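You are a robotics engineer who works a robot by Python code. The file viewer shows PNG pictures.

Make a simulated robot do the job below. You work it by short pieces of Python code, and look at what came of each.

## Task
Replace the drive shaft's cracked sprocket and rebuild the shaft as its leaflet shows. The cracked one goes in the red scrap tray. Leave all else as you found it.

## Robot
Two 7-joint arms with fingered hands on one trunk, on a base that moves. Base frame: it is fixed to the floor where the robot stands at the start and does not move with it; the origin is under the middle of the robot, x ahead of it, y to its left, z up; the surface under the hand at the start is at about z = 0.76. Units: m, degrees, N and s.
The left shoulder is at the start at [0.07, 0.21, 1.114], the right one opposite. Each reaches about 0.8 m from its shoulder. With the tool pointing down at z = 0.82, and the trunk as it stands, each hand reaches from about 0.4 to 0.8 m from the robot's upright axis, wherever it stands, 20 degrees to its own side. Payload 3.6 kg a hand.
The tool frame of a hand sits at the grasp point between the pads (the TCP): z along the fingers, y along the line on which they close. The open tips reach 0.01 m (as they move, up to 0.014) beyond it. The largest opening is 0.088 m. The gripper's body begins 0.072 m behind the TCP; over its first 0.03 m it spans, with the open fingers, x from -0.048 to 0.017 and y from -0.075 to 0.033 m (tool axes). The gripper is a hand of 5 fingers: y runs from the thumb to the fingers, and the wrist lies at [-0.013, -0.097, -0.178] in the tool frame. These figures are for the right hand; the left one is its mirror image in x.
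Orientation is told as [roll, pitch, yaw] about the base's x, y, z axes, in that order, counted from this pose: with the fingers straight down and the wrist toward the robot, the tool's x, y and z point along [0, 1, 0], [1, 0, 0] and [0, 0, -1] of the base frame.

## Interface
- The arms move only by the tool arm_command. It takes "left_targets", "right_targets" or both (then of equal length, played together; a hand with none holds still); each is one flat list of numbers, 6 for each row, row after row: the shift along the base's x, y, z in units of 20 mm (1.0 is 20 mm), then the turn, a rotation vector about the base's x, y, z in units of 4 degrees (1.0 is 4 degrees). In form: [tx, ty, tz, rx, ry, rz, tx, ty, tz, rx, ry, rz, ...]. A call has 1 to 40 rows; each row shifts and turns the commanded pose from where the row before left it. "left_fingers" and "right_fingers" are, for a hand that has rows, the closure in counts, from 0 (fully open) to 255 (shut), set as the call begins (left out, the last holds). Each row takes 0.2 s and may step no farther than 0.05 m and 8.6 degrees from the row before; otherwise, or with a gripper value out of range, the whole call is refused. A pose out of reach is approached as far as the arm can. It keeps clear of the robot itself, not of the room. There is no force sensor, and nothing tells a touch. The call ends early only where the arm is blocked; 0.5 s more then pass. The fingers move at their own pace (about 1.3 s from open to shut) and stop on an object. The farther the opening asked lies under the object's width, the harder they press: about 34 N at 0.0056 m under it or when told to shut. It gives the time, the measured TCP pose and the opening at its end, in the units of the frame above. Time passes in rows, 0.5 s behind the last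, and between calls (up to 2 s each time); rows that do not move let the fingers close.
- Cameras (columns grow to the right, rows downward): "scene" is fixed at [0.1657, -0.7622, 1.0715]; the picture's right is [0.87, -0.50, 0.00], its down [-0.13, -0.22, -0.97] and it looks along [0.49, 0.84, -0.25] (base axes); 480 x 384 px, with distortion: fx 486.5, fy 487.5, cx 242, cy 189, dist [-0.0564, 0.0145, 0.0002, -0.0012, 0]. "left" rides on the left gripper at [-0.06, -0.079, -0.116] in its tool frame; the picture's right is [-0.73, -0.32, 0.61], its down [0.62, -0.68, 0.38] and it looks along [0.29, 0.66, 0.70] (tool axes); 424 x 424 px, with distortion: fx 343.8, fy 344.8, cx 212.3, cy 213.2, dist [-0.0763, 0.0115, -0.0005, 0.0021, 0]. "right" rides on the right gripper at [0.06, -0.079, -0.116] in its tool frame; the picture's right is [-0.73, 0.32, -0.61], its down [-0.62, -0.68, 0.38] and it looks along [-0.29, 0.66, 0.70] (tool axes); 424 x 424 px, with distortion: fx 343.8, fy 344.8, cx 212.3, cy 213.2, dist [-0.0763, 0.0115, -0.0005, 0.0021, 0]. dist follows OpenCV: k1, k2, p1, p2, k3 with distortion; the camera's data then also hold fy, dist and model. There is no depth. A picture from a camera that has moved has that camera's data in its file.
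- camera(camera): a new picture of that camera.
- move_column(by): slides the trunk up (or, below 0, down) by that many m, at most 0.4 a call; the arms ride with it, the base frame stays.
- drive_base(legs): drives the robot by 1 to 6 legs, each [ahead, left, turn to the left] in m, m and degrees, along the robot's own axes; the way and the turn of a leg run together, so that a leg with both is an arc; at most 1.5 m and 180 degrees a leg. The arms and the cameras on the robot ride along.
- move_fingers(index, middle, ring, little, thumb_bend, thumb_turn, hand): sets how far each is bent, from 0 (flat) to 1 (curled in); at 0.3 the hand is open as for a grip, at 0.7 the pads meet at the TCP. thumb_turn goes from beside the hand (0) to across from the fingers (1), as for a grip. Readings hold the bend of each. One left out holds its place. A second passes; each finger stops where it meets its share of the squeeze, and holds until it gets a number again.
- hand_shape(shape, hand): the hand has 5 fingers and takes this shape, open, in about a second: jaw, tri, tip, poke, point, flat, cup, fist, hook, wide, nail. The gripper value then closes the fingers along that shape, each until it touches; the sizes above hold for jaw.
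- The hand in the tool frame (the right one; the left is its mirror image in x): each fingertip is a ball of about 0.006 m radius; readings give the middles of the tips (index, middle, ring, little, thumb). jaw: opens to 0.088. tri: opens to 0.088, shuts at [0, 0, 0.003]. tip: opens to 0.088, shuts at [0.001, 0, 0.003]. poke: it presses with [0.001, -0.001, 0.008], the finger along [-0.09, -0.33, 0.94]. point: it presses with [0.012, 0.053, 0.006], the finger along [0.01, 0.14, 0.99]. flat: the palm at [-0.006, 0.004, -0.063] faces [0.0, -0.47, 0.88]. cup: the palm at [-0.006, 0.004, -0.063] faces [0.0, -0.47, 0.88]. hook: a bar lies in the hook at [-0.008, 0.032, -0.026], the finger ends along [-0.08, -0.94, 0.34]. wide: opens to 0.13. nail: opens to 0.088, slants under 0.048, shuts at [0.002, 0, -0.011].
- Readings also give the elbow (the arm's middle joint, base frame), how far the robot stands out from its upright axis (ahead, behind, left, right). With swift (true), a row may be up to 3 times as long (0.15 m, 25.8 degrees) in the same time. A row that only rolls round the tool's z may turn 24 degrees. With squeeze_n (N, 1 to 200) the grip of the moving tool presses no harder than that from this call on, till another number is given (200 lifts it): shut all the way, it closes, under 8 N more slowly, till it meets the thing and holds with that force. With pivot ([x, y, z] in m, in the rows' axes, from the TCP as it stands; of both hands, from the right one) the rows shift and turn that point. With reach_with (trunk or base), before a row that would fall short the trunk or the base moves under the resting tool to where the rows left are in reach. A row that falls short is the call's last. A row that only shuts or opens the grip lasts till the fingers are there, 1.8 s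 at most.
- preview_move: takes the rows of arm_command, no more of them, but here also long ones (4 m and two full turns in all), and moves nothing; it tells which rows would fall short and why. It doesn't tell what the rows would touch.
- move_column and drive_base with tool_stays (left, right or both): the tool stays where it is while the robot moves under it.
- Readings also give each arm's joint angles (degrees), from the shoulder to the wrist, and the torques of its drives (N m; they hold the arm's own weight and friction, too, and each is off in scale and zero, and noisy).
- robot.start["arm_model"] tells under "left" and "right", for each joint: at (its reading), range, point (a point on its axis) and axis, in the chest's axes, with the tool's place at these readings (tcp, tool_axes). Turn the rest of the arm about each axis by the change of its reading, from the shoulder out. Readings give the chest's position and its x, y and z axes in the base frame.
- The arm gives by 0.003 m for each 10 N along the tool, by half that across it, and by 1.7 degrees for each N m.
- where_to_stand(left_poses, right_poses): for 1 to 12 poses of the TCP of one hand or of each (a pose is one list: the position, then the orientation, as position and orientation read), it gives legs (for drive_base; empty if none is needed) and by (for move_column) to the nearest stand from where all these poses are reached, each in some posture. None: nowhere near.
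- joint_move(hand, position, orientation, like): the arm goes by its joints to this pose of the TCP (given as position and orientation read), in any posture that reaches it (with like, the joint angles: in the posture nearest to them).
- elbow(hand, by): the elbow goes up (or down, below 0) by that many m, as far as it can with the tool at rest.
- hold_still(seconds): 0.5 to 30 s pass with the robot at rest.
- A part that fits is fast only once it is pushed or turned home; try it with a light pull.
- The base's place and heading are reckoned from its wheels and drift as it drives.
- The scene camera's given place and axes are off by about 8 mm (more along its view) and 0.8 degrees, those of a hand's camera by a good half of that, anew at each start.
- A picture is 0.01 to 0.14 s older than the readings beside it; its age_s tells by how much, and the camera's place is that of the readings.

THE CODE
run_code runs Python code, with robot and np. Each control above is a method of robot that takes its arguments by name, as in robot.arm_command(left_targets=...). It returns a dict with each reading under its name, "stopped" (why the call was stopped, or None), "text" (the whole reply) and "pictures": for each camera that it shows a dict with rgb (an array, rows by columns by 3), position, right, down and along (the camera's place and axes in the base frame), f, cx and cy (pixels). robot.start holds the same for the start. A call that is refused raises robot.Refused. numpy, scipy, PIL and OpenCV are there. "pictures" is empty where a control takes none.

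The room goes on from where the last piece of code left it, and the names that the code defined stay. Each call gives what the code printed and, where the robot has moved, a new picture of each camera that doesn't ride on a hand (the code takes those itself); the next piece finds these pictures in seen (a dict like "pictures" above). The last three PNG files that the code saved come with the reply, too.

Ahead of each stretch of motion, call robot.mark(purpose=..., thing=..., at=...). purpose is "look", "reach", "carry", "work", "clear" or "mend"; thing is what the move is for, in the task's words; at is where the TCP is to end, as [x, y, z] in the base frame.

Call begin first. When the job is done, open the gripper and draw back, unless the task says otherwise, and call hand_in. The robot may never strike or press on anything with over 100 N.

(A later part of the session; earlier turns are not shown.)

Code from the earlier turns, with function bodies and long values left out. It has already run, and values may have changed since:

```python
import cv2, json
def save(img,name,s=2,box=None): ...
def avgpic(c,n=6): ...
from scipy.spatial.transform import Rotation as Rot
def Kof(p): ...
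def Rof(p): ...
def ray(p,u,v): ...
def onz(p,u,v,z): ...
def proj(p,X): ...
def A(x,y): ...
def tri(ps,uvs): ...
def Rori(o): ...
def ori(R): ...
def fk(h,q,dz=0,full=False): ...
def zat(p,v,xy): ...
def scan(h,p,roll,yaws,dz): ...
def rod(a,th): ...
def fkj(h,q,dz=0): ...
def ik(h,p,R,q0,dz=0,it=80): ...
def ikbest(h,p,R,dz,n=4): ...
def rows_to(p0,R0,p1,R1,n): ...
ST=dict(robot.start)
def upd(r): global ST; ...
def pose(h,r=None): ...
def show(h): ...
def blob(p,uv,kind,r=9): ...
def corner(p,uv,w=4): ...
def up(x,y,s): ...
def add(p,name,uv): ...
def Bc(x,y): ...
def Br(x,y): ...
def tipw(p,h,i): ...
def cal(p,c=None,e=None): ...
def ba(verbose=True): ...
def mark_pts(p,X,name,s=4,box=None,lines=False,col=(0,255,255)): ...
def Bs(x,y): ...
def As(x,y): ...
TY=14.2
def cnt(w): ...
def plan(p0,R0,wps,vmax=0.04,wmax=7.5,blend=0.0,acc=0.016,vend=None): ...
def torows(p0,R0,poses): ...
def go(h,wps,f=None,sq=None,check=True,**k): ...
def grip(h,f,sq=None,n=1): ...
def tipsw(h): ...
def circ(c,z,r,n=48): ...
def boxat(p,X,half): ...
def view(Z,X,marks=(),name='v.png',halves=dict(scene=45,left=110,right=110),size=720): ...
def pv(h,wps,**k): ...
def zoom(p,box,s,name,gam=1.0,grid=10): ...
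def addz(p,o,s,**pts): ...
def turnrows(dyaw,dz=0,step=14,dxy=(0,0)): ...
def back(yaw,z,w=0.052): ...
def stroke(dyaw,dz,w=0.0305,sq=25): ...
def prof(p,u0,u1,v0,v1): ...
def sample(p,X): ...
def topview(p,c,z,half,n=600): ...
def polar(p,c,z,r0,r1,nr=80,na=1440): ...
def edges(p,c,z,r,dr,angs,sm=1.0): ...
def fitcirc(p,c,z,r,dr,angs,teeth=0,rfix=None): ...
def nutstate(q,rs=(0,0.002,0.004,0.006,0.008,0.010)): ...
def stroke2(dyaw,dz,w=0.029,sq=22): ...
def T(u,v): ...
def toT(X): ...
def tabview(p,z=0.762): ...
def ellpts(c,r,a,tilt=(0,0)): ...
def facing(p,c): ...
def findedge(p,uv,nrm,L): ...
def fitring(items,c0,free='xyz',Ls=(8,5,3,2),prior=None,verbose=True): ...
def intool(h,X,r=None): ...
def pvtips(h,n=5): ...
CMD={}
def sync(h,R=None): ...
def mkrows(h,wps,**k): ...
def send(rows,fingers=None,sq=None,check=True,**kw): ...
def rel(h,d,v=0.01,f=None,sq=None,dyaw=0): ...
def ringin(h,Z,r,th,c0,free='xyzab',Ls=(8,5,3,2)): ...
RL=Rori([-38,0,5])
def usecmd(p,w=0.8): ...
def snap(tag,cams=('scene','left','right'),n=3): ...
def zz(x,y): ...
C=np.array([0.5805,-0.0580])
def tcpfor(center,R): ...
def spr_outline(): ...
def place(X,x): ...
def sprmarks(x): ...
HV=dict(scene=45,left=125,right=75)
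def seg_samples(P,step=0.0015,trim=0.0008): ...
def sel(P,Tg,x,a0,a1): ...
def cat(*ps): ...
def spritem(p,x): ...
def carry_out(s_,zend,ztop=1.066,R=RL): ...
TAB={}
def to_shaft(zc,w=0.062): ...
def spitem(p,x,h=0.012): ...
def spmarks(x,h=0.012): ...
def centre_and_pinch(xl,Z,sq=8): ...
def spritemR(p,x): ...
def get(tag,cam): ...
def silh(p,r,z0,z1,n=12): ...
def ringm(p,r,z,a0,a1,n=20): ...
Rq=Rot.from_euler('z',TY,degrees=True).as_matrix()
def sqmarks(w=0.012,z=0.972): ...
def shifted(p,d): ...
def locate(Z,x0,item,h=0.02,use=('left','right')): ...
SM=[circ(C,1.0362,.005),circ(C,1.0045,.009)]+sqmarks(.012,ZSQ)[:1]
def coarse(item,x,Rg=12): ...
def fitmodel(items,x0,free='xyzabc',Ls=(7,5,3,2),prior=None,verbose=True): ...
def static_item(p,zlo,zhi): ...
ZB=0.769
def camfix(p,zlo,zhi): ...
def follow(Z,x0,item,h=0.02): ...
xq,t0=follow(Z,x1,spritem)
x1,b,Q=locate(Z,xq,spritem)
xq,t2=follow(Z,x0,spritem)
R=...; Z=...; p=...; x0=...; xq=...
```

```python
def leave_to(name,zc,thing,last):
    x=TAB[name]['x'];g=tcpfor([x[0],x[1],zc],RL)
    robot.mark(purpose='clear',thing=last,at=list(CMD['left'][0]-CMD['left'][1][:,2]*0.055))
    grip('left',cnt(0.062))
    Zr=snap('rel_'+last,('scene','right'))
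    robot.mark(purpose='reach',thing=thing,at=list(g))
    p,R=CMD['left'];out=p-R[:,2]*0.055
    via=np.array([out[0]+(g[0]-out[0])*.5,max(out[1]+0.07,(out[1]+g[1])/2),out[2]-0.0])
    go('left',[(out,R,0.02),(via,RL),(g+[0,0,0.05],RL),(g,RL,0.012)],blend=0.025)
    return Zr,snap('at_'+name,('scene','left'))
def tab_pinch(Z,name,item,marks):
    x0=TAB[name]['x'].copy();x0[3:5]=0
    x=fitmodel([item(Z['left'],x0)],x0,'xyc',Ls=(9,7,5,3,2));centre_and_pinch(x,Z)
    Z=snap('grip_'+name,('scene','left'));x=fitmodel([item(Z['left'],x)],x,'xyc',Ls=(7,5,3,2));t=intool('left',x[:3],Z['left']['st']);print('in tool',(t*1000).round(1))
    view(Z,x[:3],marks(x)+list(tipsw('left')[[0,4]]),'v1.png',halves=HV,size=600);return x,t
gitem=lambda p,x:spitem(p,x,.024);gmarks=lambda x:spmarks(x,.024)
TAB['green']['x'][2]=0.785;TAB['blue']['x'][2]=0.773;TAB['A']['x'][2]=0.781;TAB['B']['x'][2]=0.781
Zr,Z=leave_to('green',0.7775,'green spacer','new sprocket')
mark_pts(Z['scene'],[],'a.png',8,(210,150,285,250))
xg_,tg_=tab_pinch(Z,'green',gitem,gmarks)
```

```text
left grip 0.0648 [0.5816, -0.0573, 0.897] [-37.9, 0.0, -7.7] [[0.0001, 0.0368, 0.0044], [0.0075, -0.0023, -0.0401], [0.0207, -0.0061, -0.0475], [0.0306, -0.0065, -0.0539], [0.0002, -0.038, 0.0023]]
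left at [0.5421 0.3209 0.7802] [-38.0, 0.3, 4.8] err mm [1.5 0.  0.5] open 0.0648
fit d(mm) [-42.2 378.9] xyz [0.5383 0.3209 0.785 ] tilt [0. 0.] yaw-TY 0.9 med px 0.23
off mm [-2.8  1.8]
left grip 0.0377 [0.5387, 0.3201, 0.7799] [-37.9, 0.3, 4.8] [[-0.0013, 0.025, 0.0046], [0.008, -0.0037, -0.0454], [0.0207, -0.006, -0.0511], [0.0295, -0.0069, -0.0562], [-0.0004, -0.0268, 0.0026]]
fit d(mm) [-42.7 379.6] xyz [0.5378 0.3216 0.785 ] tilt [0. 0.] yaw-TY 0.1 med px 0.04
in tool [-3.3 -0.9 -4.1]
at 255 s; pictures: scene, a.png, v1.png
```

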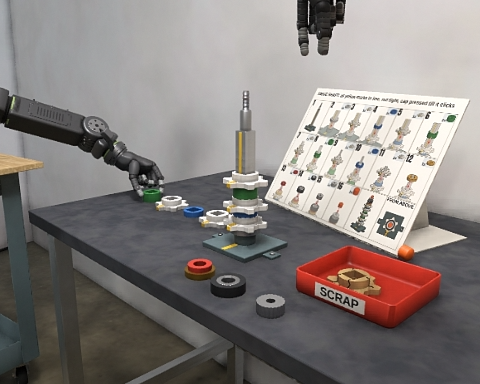

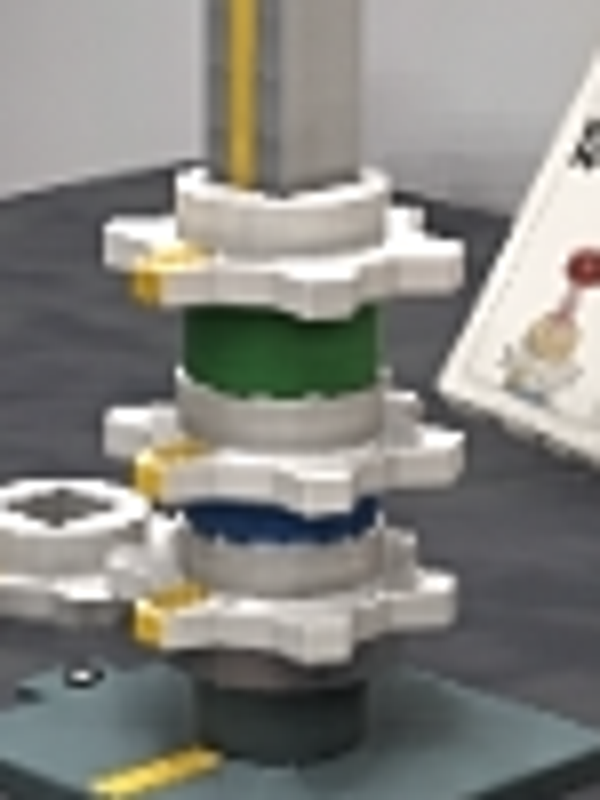

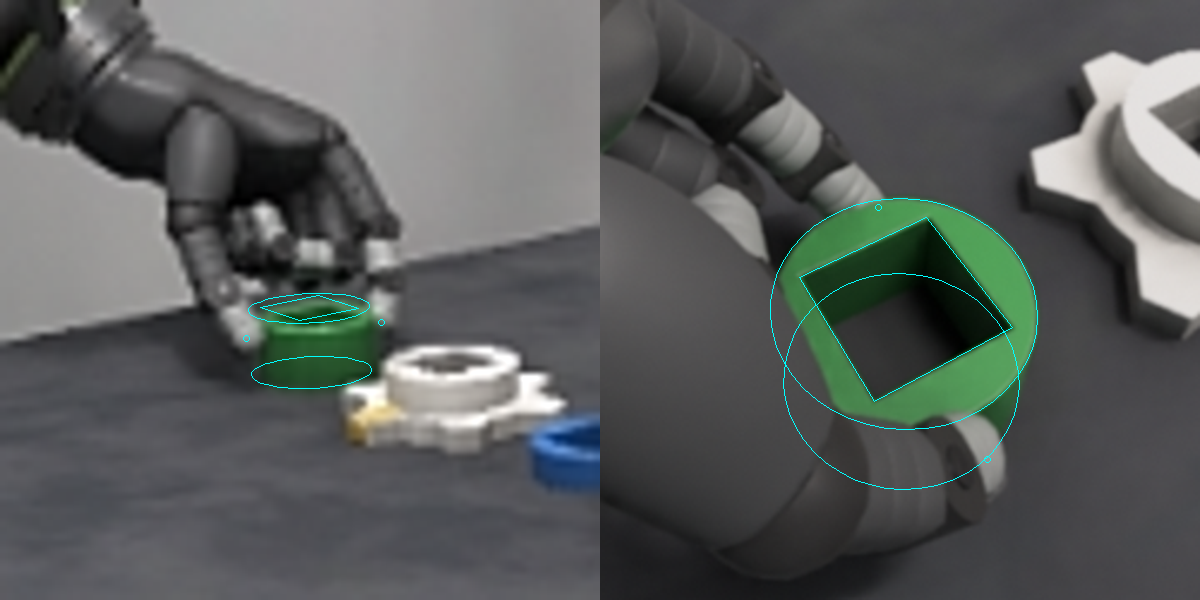

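```python
def carry_in(x,t,h,thing,zseat):
    p,R=CMD['left'];Rn=Rot.from_euler('z',TY-np.degrees(x[5]),degrees=True).as_matrix()@R
    over=np.array([*C,1.048+h])-Rn@t;low=np.array([*C,1.014+h])-Rn@t
    robot.mark(purpose='carry',thing=thing,at=list(np.array([*C,zseat])-Rn@t))
    d=p[:2]-over[:2];L=np.linalg.norm(d);d/=L
    go('left',[(p+[0,0,0.045],R,0.018),([*(over[:2]+d*min(0.11,L*0.9)),over[2]-0.03],Rn),([*(over[:2]+d*0.05),over[2]+0.003],Rn),(over,Rn,0.02),(low,Rn,0.012)],blend=0.02,vmax=0.04,acc=0.012)
    return np.r_[CMD['left'][0]+Rn@t,0,0,np.radians(TY)]
def to_square(x0,item,h,marks,tag):
    Z=snap('pin_'+tag);x1,b,Q=locate(Z,x0,item,h)
    view(Q,[*C,1.02],marks(x1)+SM,'v1.png',halves=HV,size=600)
    return x1,b
ZVIS=0.915
x0=carry_in(xg_,tg_,.024,'green spacer',0.921)
x1,b=to_square(x0,gitem,.024,gmarks,'green')
```

```text
left at [ 0.5794 -0.0592  1.0333] [-38.2, 0.0, 4.9] err mm [-2.  -1.3  0.6] open 0.0367
left camera shift mm [-2.2  0.1 -1.5]
right camera shift mm [ 1.1 -0.4 -0.1]
left only [-7.9  2. ] 1.0482 [-0.7  3.1] 0.3
fit d(mm) [-7.7  2. ] xyz [ 0.5728 -0.056   1.0479] tilt [-1.   2.2] yaw-TY 0.3 med px 0.12
bottom centre off mm [-8.7  1.5] z 1.0239
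at 260 s; pictures: scene, v1.png
```

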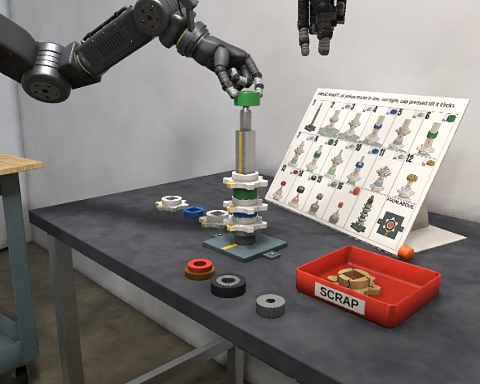

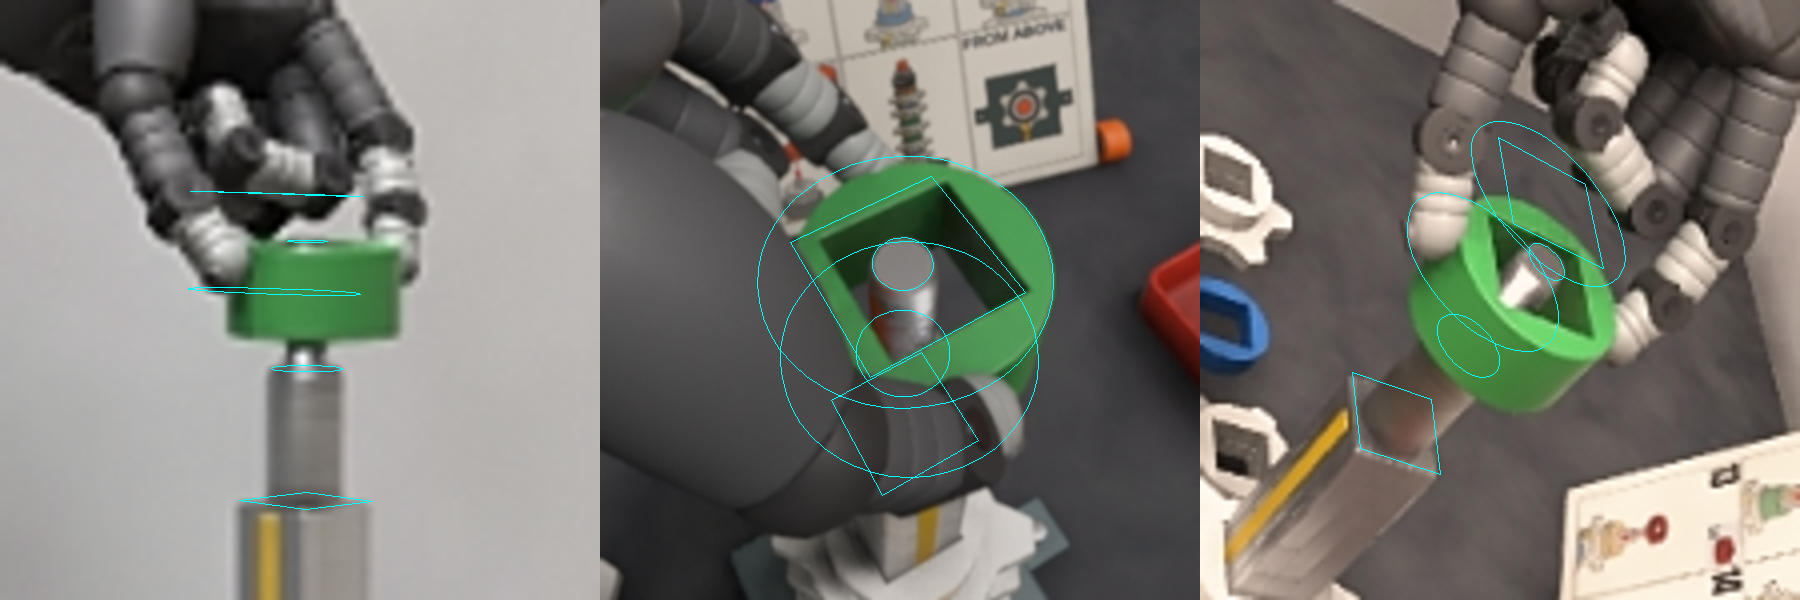

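```python
def handfit(Z,x0,item,t=None):
    x0=x0.copy()
    if t is not None: p,R=pose('left',Z['left']['st']);x0[:3]=p+R@t
    it=item(Z['left'],x0);x0[:3]+=coarse(it,x0,10)
    return fitmodel([it],x0,Ls=(3,2.5,2),prior=[.002,.002,.001,.04,.04,.1],verbose=False)
def locate(Z,x0,item,h=0.02,t=None,use=('left','right')):
    F={c:camfix(Z[c],x0[2]-h,x0[2]) for c in use};Q={c:F[c][0] for c in use}
    xl=handfit(Z,x0,item,t);tt=intool('left',xl[:3],Z['left']['st']);xl[:3]+=F['left'][1]
    print('left only',((xl[:2]-C)*1000).round(1),xl[2].round(4),np.degrees(xl[3:5]).round(1),round(np.degrees(xl[5])-TY,1),'in tool',(tt*1000).round(1))
    # slide along the left camera's ray till the right camera agrees
    dr=xl[:3]-cal(Q['left'])['position'];dr/=np.linalg.norm(dr);best=None
    if 'right' in use:
        p,P_,Tg=item(Q['right'],xl);I=cv2.GaussianBlur(np.sqrt(p['rgb'].astype(np.float32)+10),(0,0),0.9);gx=np.gradient(I,axis=1);gy=np.gradient(I,axis=0);cp=cal(p)
        for s in np.arange(-.005,.0051,.0005):
            y=xl.copy();y[:3]+=s*dr;uv=proj(cp,place(P_,y));tg=proj(cp,place(P_+Tg*1e-3,y))-uv;tg/=np.linalg.norm(tg,axis=1)[:,None];xy=uv[None].astype(np.float32)
            sc_=np.sqrt(np.linalg.norm(cv2.remap(gx,xy[...,0],xy[...,1],1)[0]*tg[:,1,None]-cv2.remap(gy,xy[...,0],xy[...,1],1)[0]*tg[:,0,None],axis=1)+.02).mean()
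            if best is None or sc_>best[0]: best=(sc_,y)
        xl=best[1]
    x=fitmodel([item(Q[c],xl) for c in use],xl,Ls=(2.5,2,2),prior=[.002,.002,.002,.03,.03,.1])
    b=place(np.array([[0,0,-h]]),x)[0];print('bottom centre off mm',((b[:2]-C)*1000).round(1),'z',b[2].round(4))
    Q['scene']=Z['scene'];return x,b,{c:Q[c] for c in ['scene',*use]},tt
Z={c:get('pin_green',c) for c in['scene','left','right']}
x1,b,Q,tt=locate(Z,x0,gitem,.024,tg_)
view(Q,[*C,1.02],gmarks(x1)+SM,'v1.png',halves=HV,size=600)
```

```text
left camera shift mm [-2.2  0.1 -1.5]
right camera shift mm [ 1.1 -0.4 -0.1]
left only [-1.3 -2.7] 1.0367 [ 1.3 -0.1] 0.6 in tool [-5.4  0.1 -2.5]
fit d(mm) [-0.  -3.5] xyz [ 0.5805 -0.0615  1.0342] tilt [ 0.7 -0.9] yaw-TY 0.1 med px 0.08
bottom centre off mm [ 0.3 -3.2] z 1.0102
at 260 s; pictures: v1.png
```

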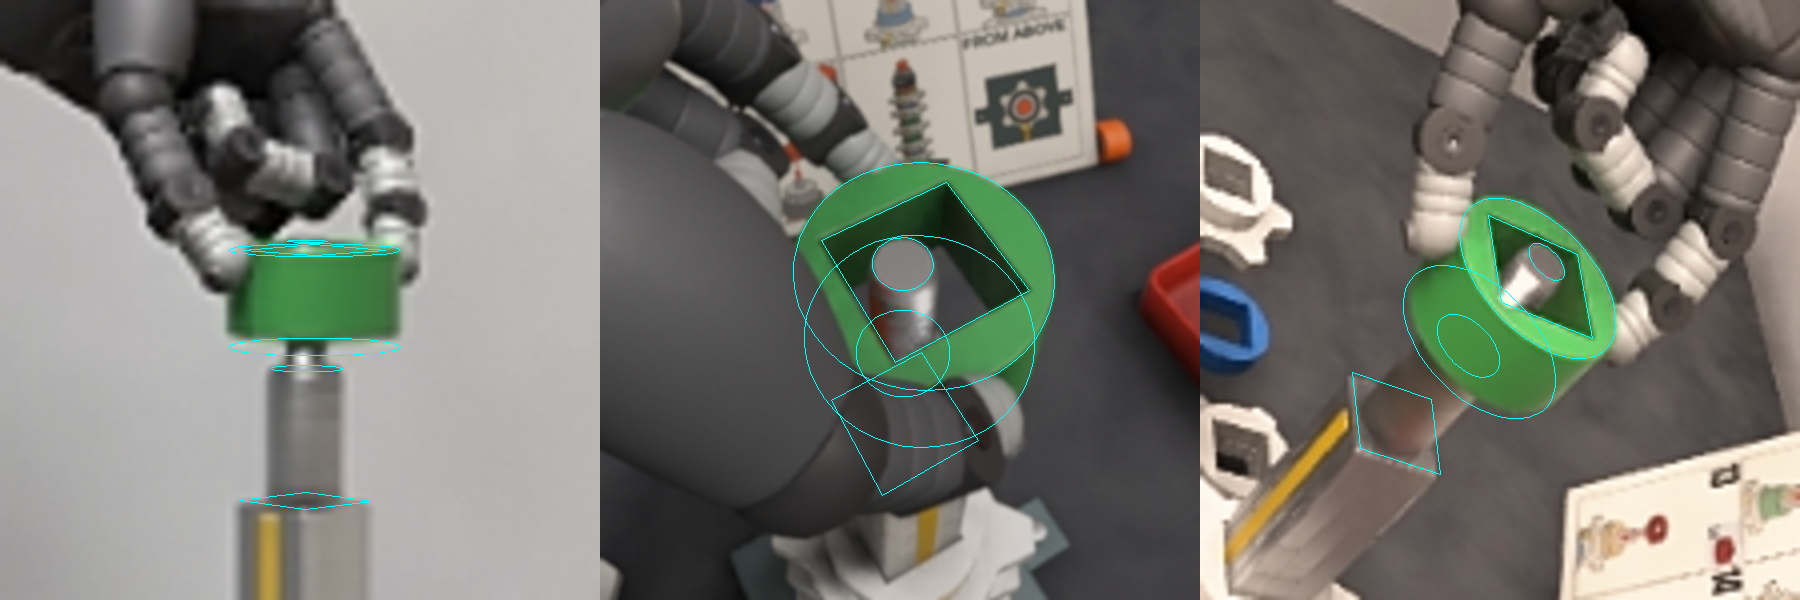

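```python
HG=0.022;gitem=lambda p,x:spitem(p,x,HG);gmarks=lambda x:spmarks(x,HG)
def step_down(x1,b,tt,item,h,marks,tag,gain=0.85,zb=0.976):
    off=(x1[:2]+b[:2])/2-C;p,R=CMD['left'];dz=zb+h-x1[2]
    dy=TY-np.degrees(x1[5]);Rn=Rot.from_euler('z',dy if abs(dy)>0.8 else 0,degrees=True).as_matrix()@R
    go('left',[(p+[*(-off*gain),-0.005],Rn,0.006),(p+[*(-off*gain),dz],Rn,0.012)])
    Z=snap('pre_'+tag);x0=x1.copy();x0[2]+=dz;x0[5]=np.radians(TY)
    x1,b,Q,tt=locate(Z,x0,item,h,tt);view(Q,[*C,0.99],marks(x1)+SM,'v1.png',halves=HV,size=600);return x1,b,tt
x1,b,tt=step_down(x1,b,tt,gitem,HG,gmarks,'green')
```

```text
left at [ 0.5812 -0.0542  0.9979] [-38.2, 0.0, 4.9] err mm [-0.1  0.8  1.4] open 0.0367
left camera shift mm [ 0.9  0.7 -0.7]
right camera shift mm [ 0.9 -0.3 -0.1]
left only [0.3 1.7] 1.0004 [ 0.6 -0.5] 0.7 in tool [-4.2 -1.5 -2.1]
fit d(mm) [1.2 1.2] xyz [ 0.5817 -0.0568  0.9983] tilt [-0.2 -0.9] yaw-TY -0.1 med px 0.12
bottom centre off mm [1.5 1.1] z 0.9763
at 261 s; pictures: scene, v1.png
```

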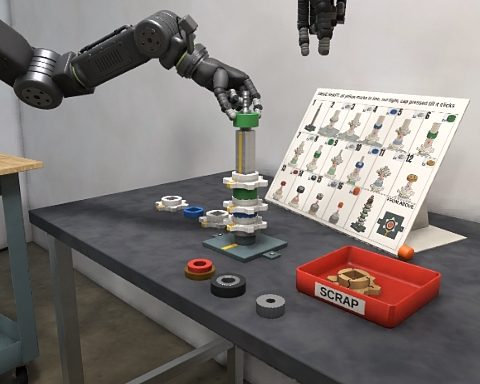

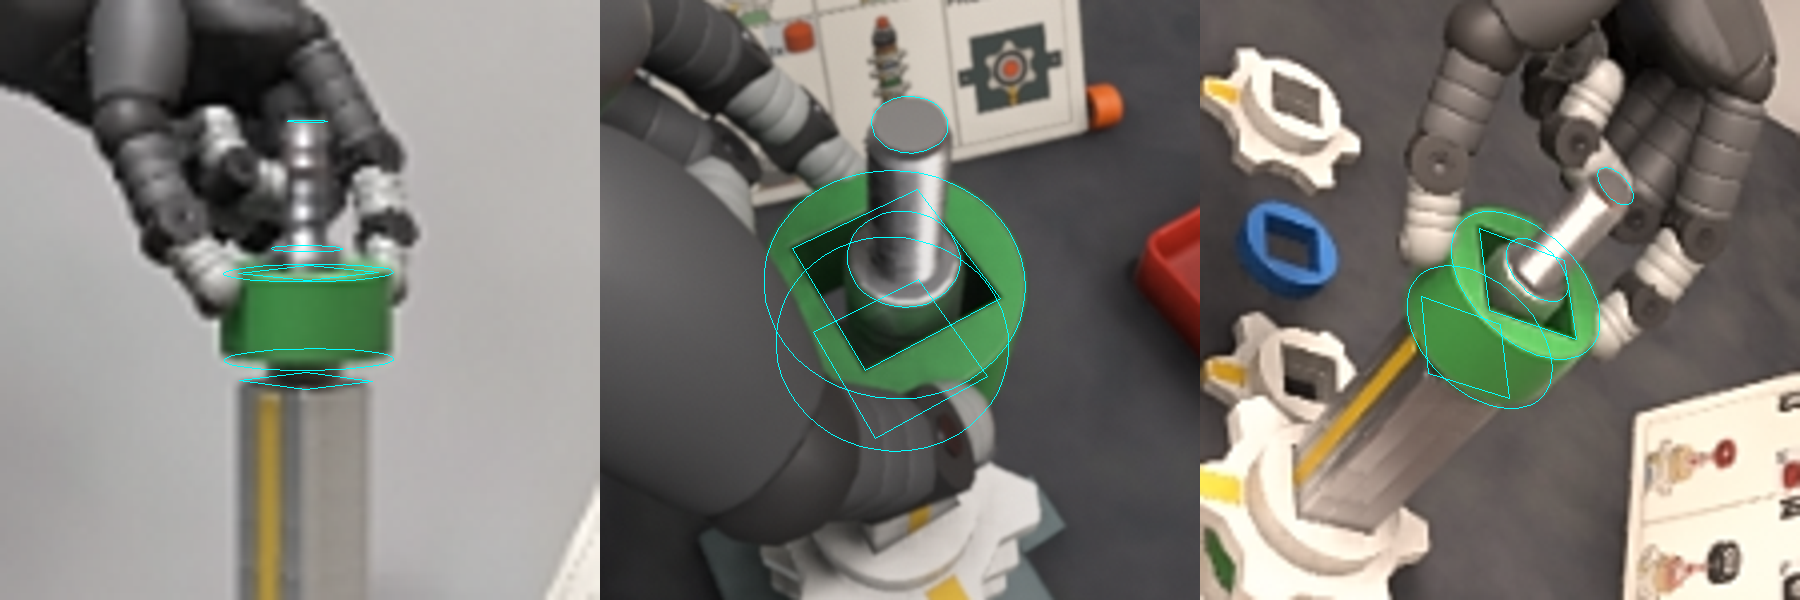

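```python
def engage(x1,b,tt,item,h,marks,tag,depth=0.016,gain=0.85):
    off=(x1[:2]+b[:2])/2-C;p,R=CMD['left']
    send({'left':np.array([[*(-off*gain/0.02),-0.05,0,0,0],[0,0,-0.05,0,0,0]]+[[0,0,-(depth-0.002)/4/0.02,0,0,0]]*4)})
    Z=snap('in_'+tag);x0=x1.copy();x0[2]-=depth
    x2,b2,Q,t2=locate(Z,x0,item,h,tt);view(Q,[*C,0.98],marks(x2)+SM,'v1.png',halves=HV,size=600)
    ok=abs(x2[2]-x0[2])<0.003 and np.abs(x2[3:5]).max()<np.radians(5.5);print('ok',ok,'lag mm',round((x2[2]-x0[2])*1000,1))
    return ok,x2,b2,t2
def slide_home(x2,t2,zseat,item,marks,tag):
    off=x2[:2]-C;p,R=CMD['left'];dz=zseat-x2[2]-0.0003
    if dz<-0.02: wp=[(p+[*(-off*.8),-0.005],R,0.005),(p+[*(-off*.8),dz+0.008],R,0.012),(p+[*(-off*.8),dz],R,0.005)]
    else: wp=[(p+[*(-off*.8),dz/3],R,0.004),(p+[*(-off*.8),dz],R,0.005)]
    go('left',wp)
    Z=snap('home_'+tag);x0=np.r_[C,zseat,0,0,np.radians(TY)];x=handfit(Z,x0,item,t2)
    print('top z',x[2].round(4),'tilt',np.degrees(x[3:5]).round(1),'in tool',(intool('left',x[:3],Z['left']['st'])*1000).round(1))
    view(Z,[*C,zseat],marks(x0),'v2.png',halves=HV,size=600)
ok,x2,b2,t2=engage(x1,b,tt,gitem,HG,gmarks,'green')
if ok: slide_home(x2,t2,0.9195,gitem,gmarks,'green')
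```

```text
left camera shift mm [-0.1 -0.3 -0.7]
right camera shift mm [ 1.  -0.4 -0.1]
left only [-0.3  0.3] 0.9837 [ 0.2 -0.4] 0.7 in tool [-3.3 -0.  -1.9]
fit d(mm) [ 0.6 -0.3] xyz [ 0.5811 -0.0583  0.9815] tilt [-0.9 -0.7] yaw-TY 0.0 med px 0.12
bottom centre off mm [ 0.9 -0.7] z 0.9596
ok True lag mm -0.7
left at [ 0.5804 -0.0563  0.9184] [-38.2, 0.1, 4.9] err mm [ 0.8 -0.6  0.2] open 0.0368
top z 0.9219 tilt [-0.1 -1.7] in tool [-3.2  0.5 -2.2]
at 265 s; pictures: scene, v1.png, v2.png
```

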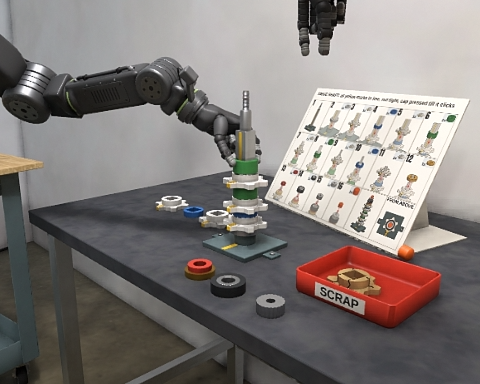

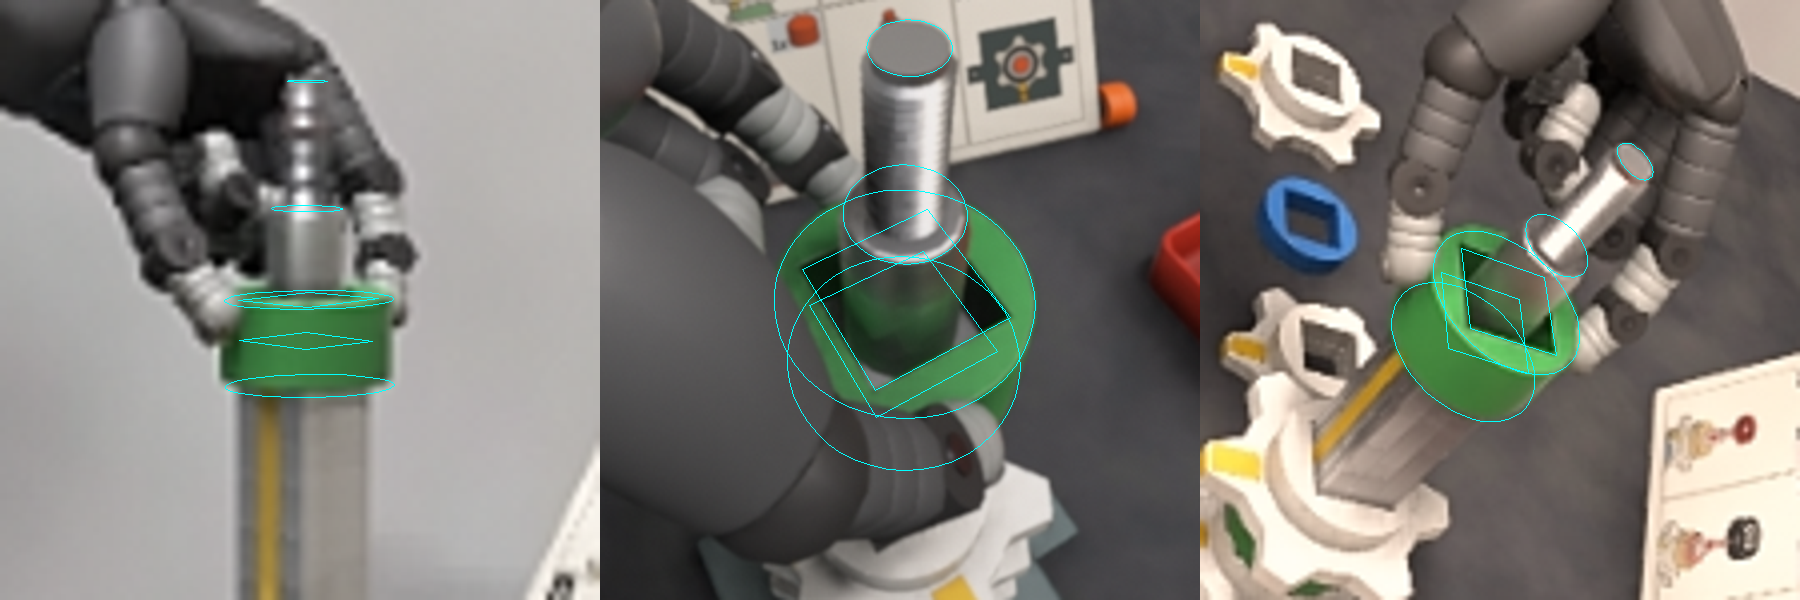

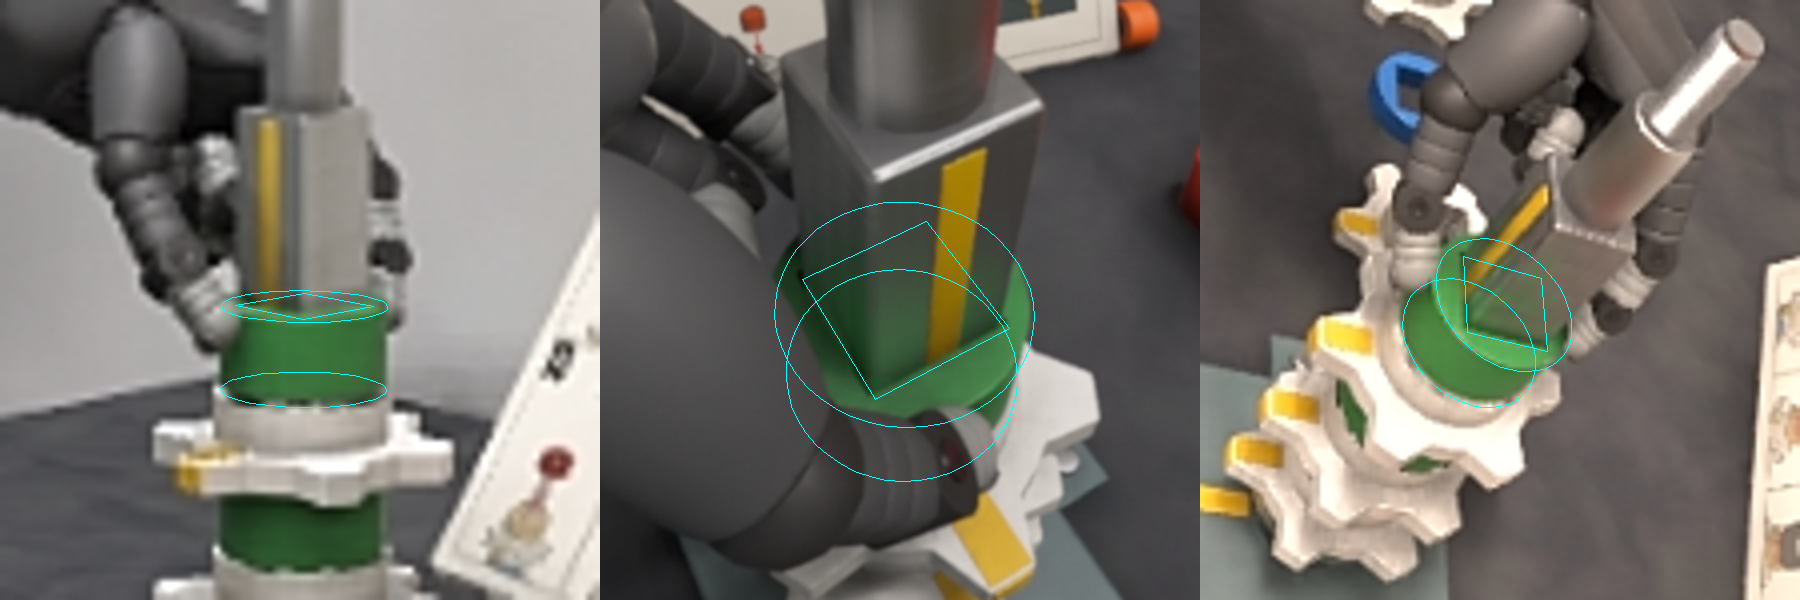

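```python
TAB['B']['x'][:2]=[0.5615,0.2425]
Zr,Z=leave_to('B',0.7765,'second sprocket','green spacer')
xB_,tB_=tab_pinch(Z,'B',spritem,sprmarks)
import shutil;shutil.copy('v1.png','v0.png')
assert 0.035<ST['left_opening']<0.044
ZVIS=0.93
x0=carry_in(xB_,tB_,.020,'second sprocket',0.941)
Z=snap('pin_B');x1,b,Q,tt=locate(Z,x0,spritem,.02,tB_);view(Q,[*C,1.02],sprmarks(x1)+SM,'v1.png',halves=HV,size=600)
```

```text
left grip 0.0667 [0.5807, -0.0541, 0.9186] [-38.2, 0.0, 4.9] [[-0.0004, 0.0363, 0.0043], [0.0063, -0.0027, -0.0404], [0.0209, -0.0062, -0.0467], [0.0314, -0.0069, -0.052], [0.0001, -0.0392, 0.0036]]
left at [0.5619 0.2441 0.7793] [-38.2, 0.0, 4.9] err mm [ 0.6 -0.1  0.6] open 0.0667
fit d(mm) [-19.5 299.7] xyz [0.561  0.2417 0.781 ] tilt [0. 0.] yaw-TY 0.4 med px 0.20
off mm [-0.6 -0.8]
left grip 0.0411 [0.562, 0.2441, 0.7791] [-38.2, 0.0, 4.9] [[0.0002, 0.0273, 0.0032], [0.0071, -0.0026, -0.0429], [0.0208, -0.006, -0.0503], [0.0302, -0.0064, -0.0541], [0.0003, -0.0246, 0.0011]]
fit d(mm) [-17.2 300.1] xyz [0.5633 0.2421 0.781 ] tilt [0. 0.] yaw-TY 1.0 med px 0.09
in tool [-3.1  1.7 -0.4]
left at [ 0.5799 -0.0566  1.0308] [-38.1, 0.1, 3.9] err mm [ 1.2 -0.7 -1. ] open 0.0404
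left camera shift mm [-0.2  0.7 -0.8]
right camera shift mm [ 0.  -0.6 -0.2]
left only [-0.9  0.3] 1.0349 [ 0.6 -0.4] 0.3 in tool [-4.4  0.7 -1.7]
fit d(mm) [ 0.1 -0.3] xyz [ 0.5806 -0.0583  1.0328] tilt [ 0.  -0.6] yaw-TY 0.2 med px 0.14
bottom centre off mm [ 0.3 -0.3] z 1.0128
at 278 s; pictures: scene, v0.png, v1.png
```

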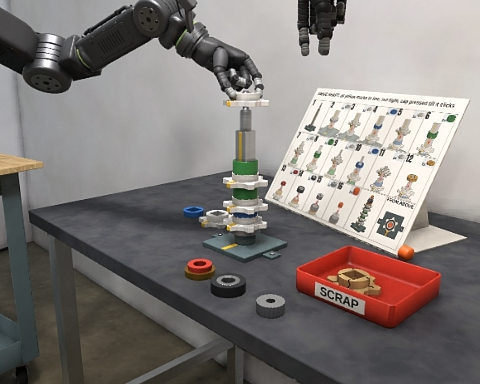

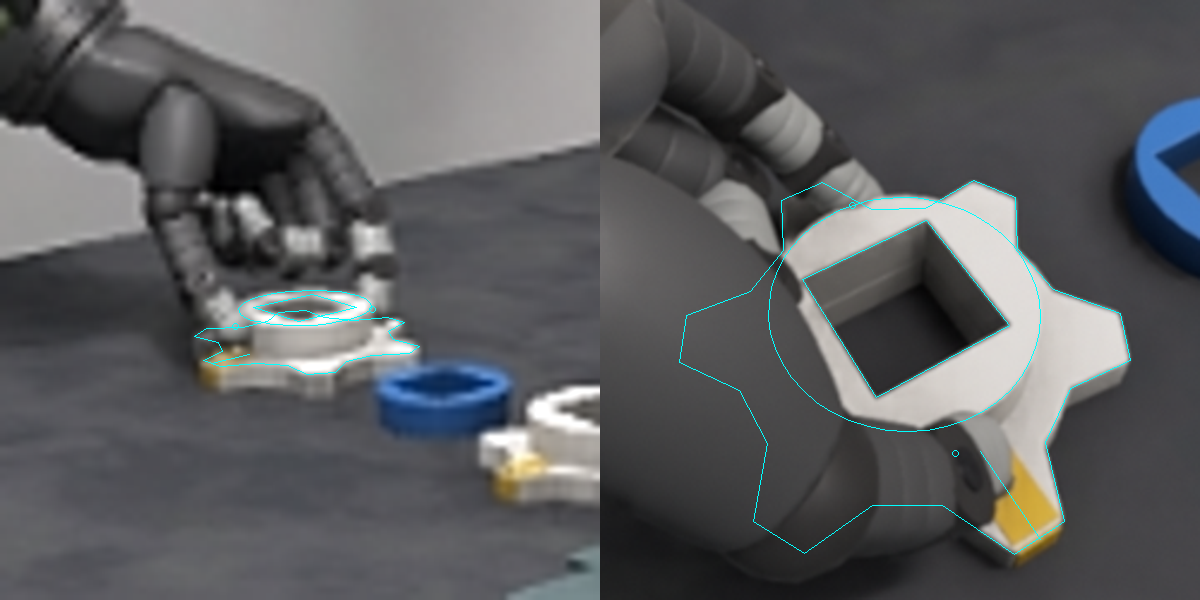

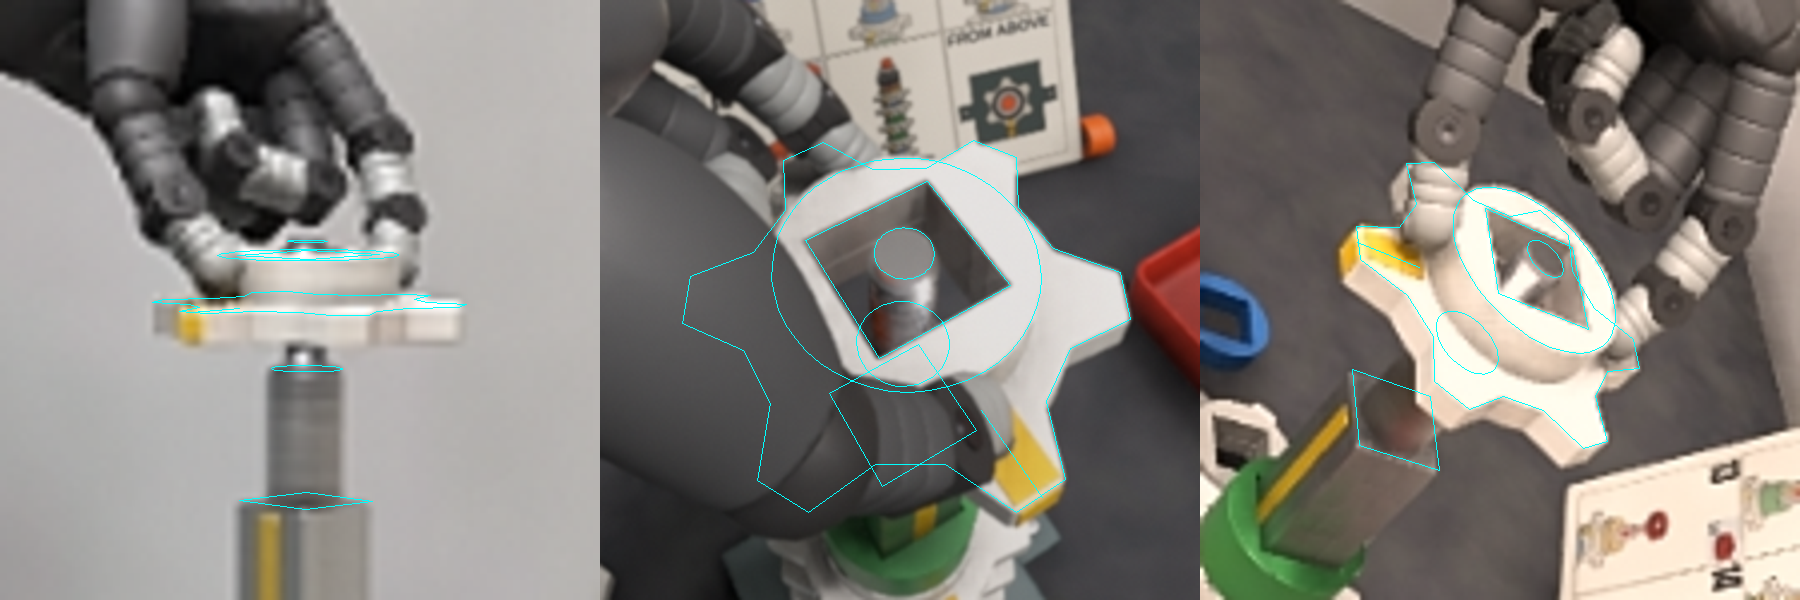

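```python
x1,b,tt=step_down(x1,b,tt,spritem,.02,sprmarks,'B');shutil.copy('v1.png','v0.png')
assert np.linalg.norm(b[:2]-C)<0.003 and abs(b[2]-0.976)<0.003
ok,x2,b2,t2=engage(x1,b,tt,spritem,.02,sprmarks,'B')
if ok: slide_home(x2,t2,0.9400,spritem,sprmarks,'B')
```

```text
left at [ 0.5795 -0.0553  0.9951] [-38.1, 0.0, 3.9] err mm [1.  0.4 0.1] open 0.0398
left camera shift mm [ 1.8  0.6 -0.3]
right camera shift mm [-0.  -0.4 -0.2]
left only [0.7 1.1] 0.996 [ 1.  -0.4] -0.5 in tool [-2.3  0.5  0.2]
fit d(mm) [0.7 1. ] xyz [ 0.5812 -0.057   0.9956] tilt [ 0.9 -0.4] yaw-TY -0.5 med px 0.14
bottom centre off mm [0.9 1.3] z 0.9756
left camera shift mm [ 1.1 -0.5 -0.3]
right camera shift mm [-0.1 -0.5 -0.2]
left only [-0.  -0.2] 0.9805 [ 0.2 -0.8] -0.4 in tool [-2.   1.4 -0.8]
fit d(mm) [-0.1 -0.2] xyz [ 0.5804 -0.0582  0.9805] tilt [ 0.2 -0.8] yaw-TY -0.4 med px 0.15
bottom centre off mm [ 0.2 -0.1] z 0.9605
ok True lag mm 0.8
left at [ 0.5775 -0.0563  0.9389] [-38.1, 0.0, 3.9] err mm [-0.4  0.2  0.7] open 0.0399
top z 0.9408 tilt [ 1.5 -1.2] in tool [-2.   3.2 -1.5]
at 283 s; pictures: scene, v0.png, v1.png, v2.png
```

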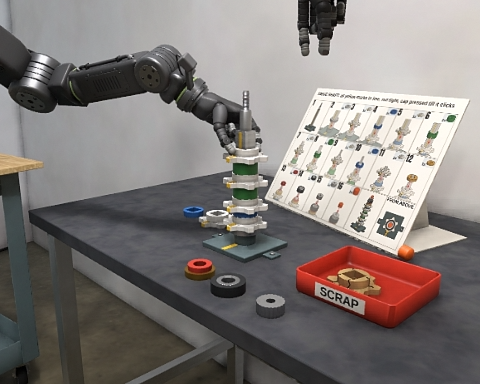

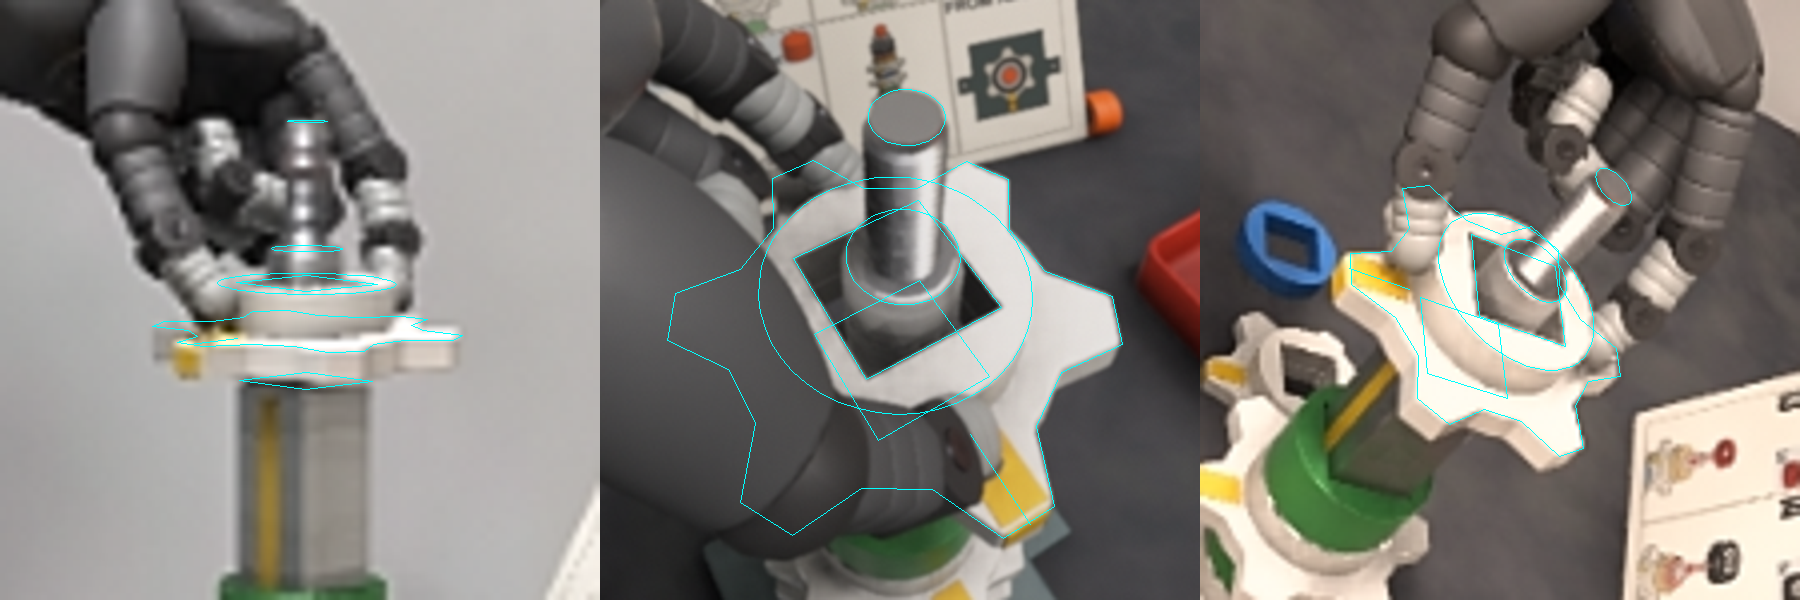

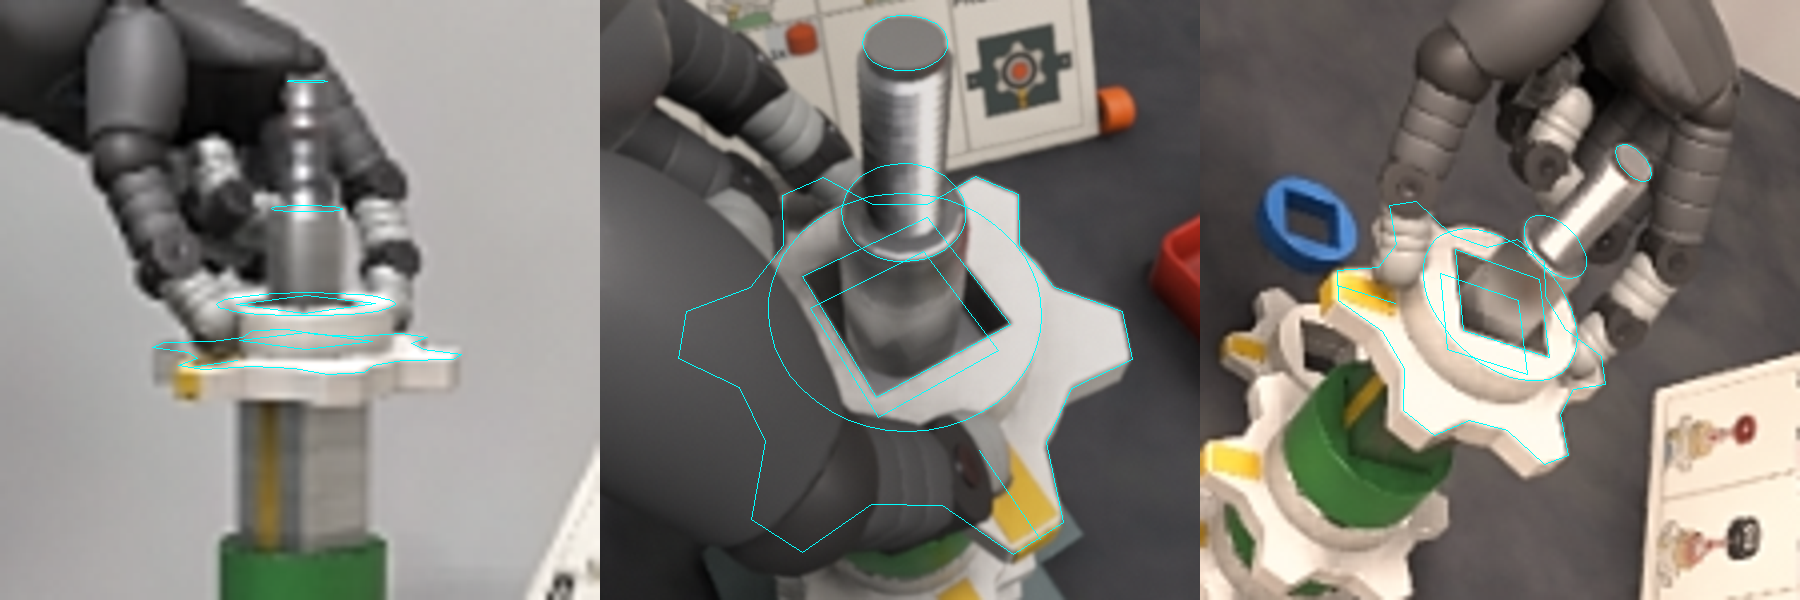

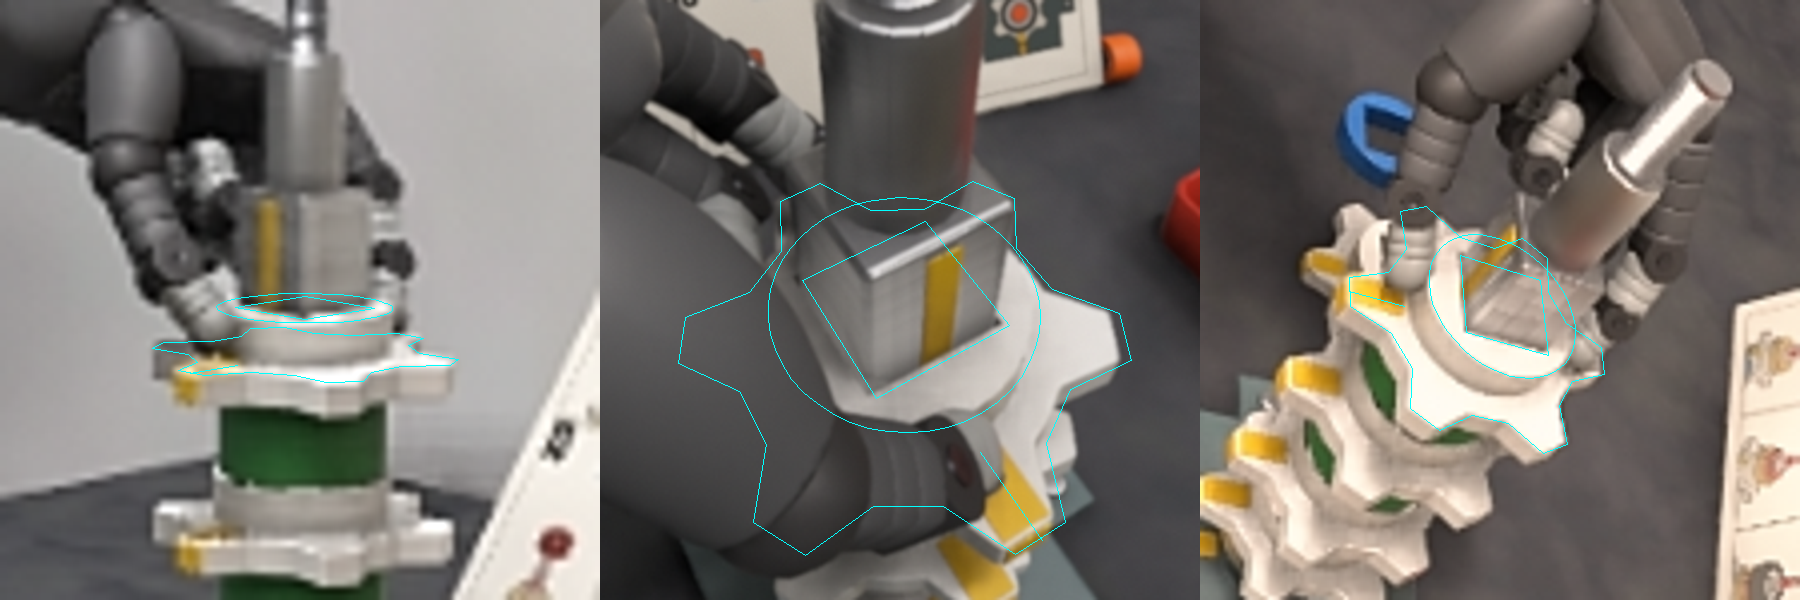

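```python
bitem=lambda p,x:spitem(p,x,.012);bmarks=lambda x:spmarks(x,.012)
Zr,Z=leave_to('blue',0.7683,'blue spacer','second sprocket')
xb_,tb_=tab_pinch(Z,'blue',bitem,bmarks);shutil.copy('v1.png','v0.png')
assert 0.033<ST['left_opening']<0.044
def static_item(p,zlo,zhi,_old=static_item):
    if p['cam']=='left': return _old(p,zlo,zhi)
    ps=[]
    if zhi<1.015: ps+= [silh(p,.0057,1.02,1.034,8)]
    if zlo>1.005:
        for sx,sy in [(-1,1),(1,-1)]: ps.append((np.array([[sx*.012,sy*.012,z] for z in np.linspace(ZVIS,.968,6)])@Rq.T,np.tile([0,0,1.],(6,1))))
    for a,b in [((-.055,.045),(-.055,-.052)),((-.052,-.055),(-.02,-.055)),((.02,-.055),(.052,-.055))]:
        P_,T_=seg_samples(np.array([[*a,ZB],[*b,ZB]]),0.006);ps.append((P_@Rq.T,T_@Rq.T))
    return (p,*cat(*ps))
ZVIS=0.952
x0=carry_in(xb_,tb_,.012,'blue spacer',0.953)
Z=snap('pin_blue');x1,b,Q,tt=locate(Z,x0,bitem,.012,tb_);view(Q,[*C,1.02],bmarks(x1)+SM,'v1.png',halves=HV,size=600)
```

```text
left grip 0.0644 [0.5771, -0.0563, 0.939] [-38.1, 0.1, 3.9] [[-0.0004, 0.0377, 0.0031], [0.0074, -0.0029, -0.0401], [0.0202, -0.0061, -0.0477], [0.0299, -0.0075, -0.0538], [-0.0002, -0.0381, 0.0031]]
left at [0.5819 0.1665 0.7721] [-37.9, 0.1, 5.0] err mm [1.7 1.1 1.6] open 0.0644
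fit d(mm) [ -3.5 222.6] xyz [0.577  0.1646 0.773 ] tilt [0. 0.] yaw-TY 1.6 med px 0.03
off mm [-3.6  0.7]
left grip 0.0383 [0.5793, 0.1656, 0.7715] [-37.9, 0.1, 5.0] [[0.0003, 0.0235, 0.0029], [0.007, -0.0035, -0.0461], [0.0205, -0.0062, -0.0511], [0.0303, -0.0074, -0.0564], [-0.0004, -0.0275, 0.0012]]
fit d(mm) [ -4.1 223.2] xyz [0.5764 0.1652 0.773 ] tilt [0. 0.] yaw-TY 1.1 med px 0.04
in tool [-1.8 -1.6 -1.5]
left at [ 0.5829 -0.0558  1.0246] [-38.0, 0.1, 3.8] err mm [0.8 1.6 0.9] open 0.0377
left camera shift mm [-0.5  1.4 -0.9]
right camera shift mm [ 0.9 -0.2 -0. ]
left only [ 0.5 -0.7] 1.0263 [-0.3  0. ] 0.2 in tool [-4.4 -1.  -0.7]
fit d(mm) [ 1.8 -1.7] xyz [ 0.5823 -0.0597  1.0239] tilt [ 0.2 -0.5] yaw-TY -0.3 med px 0.12
bottom centre off mm [ 1.9 -1.6] z 1.0119
at 296 s; pictures: scene, v0.png, v1.png
```

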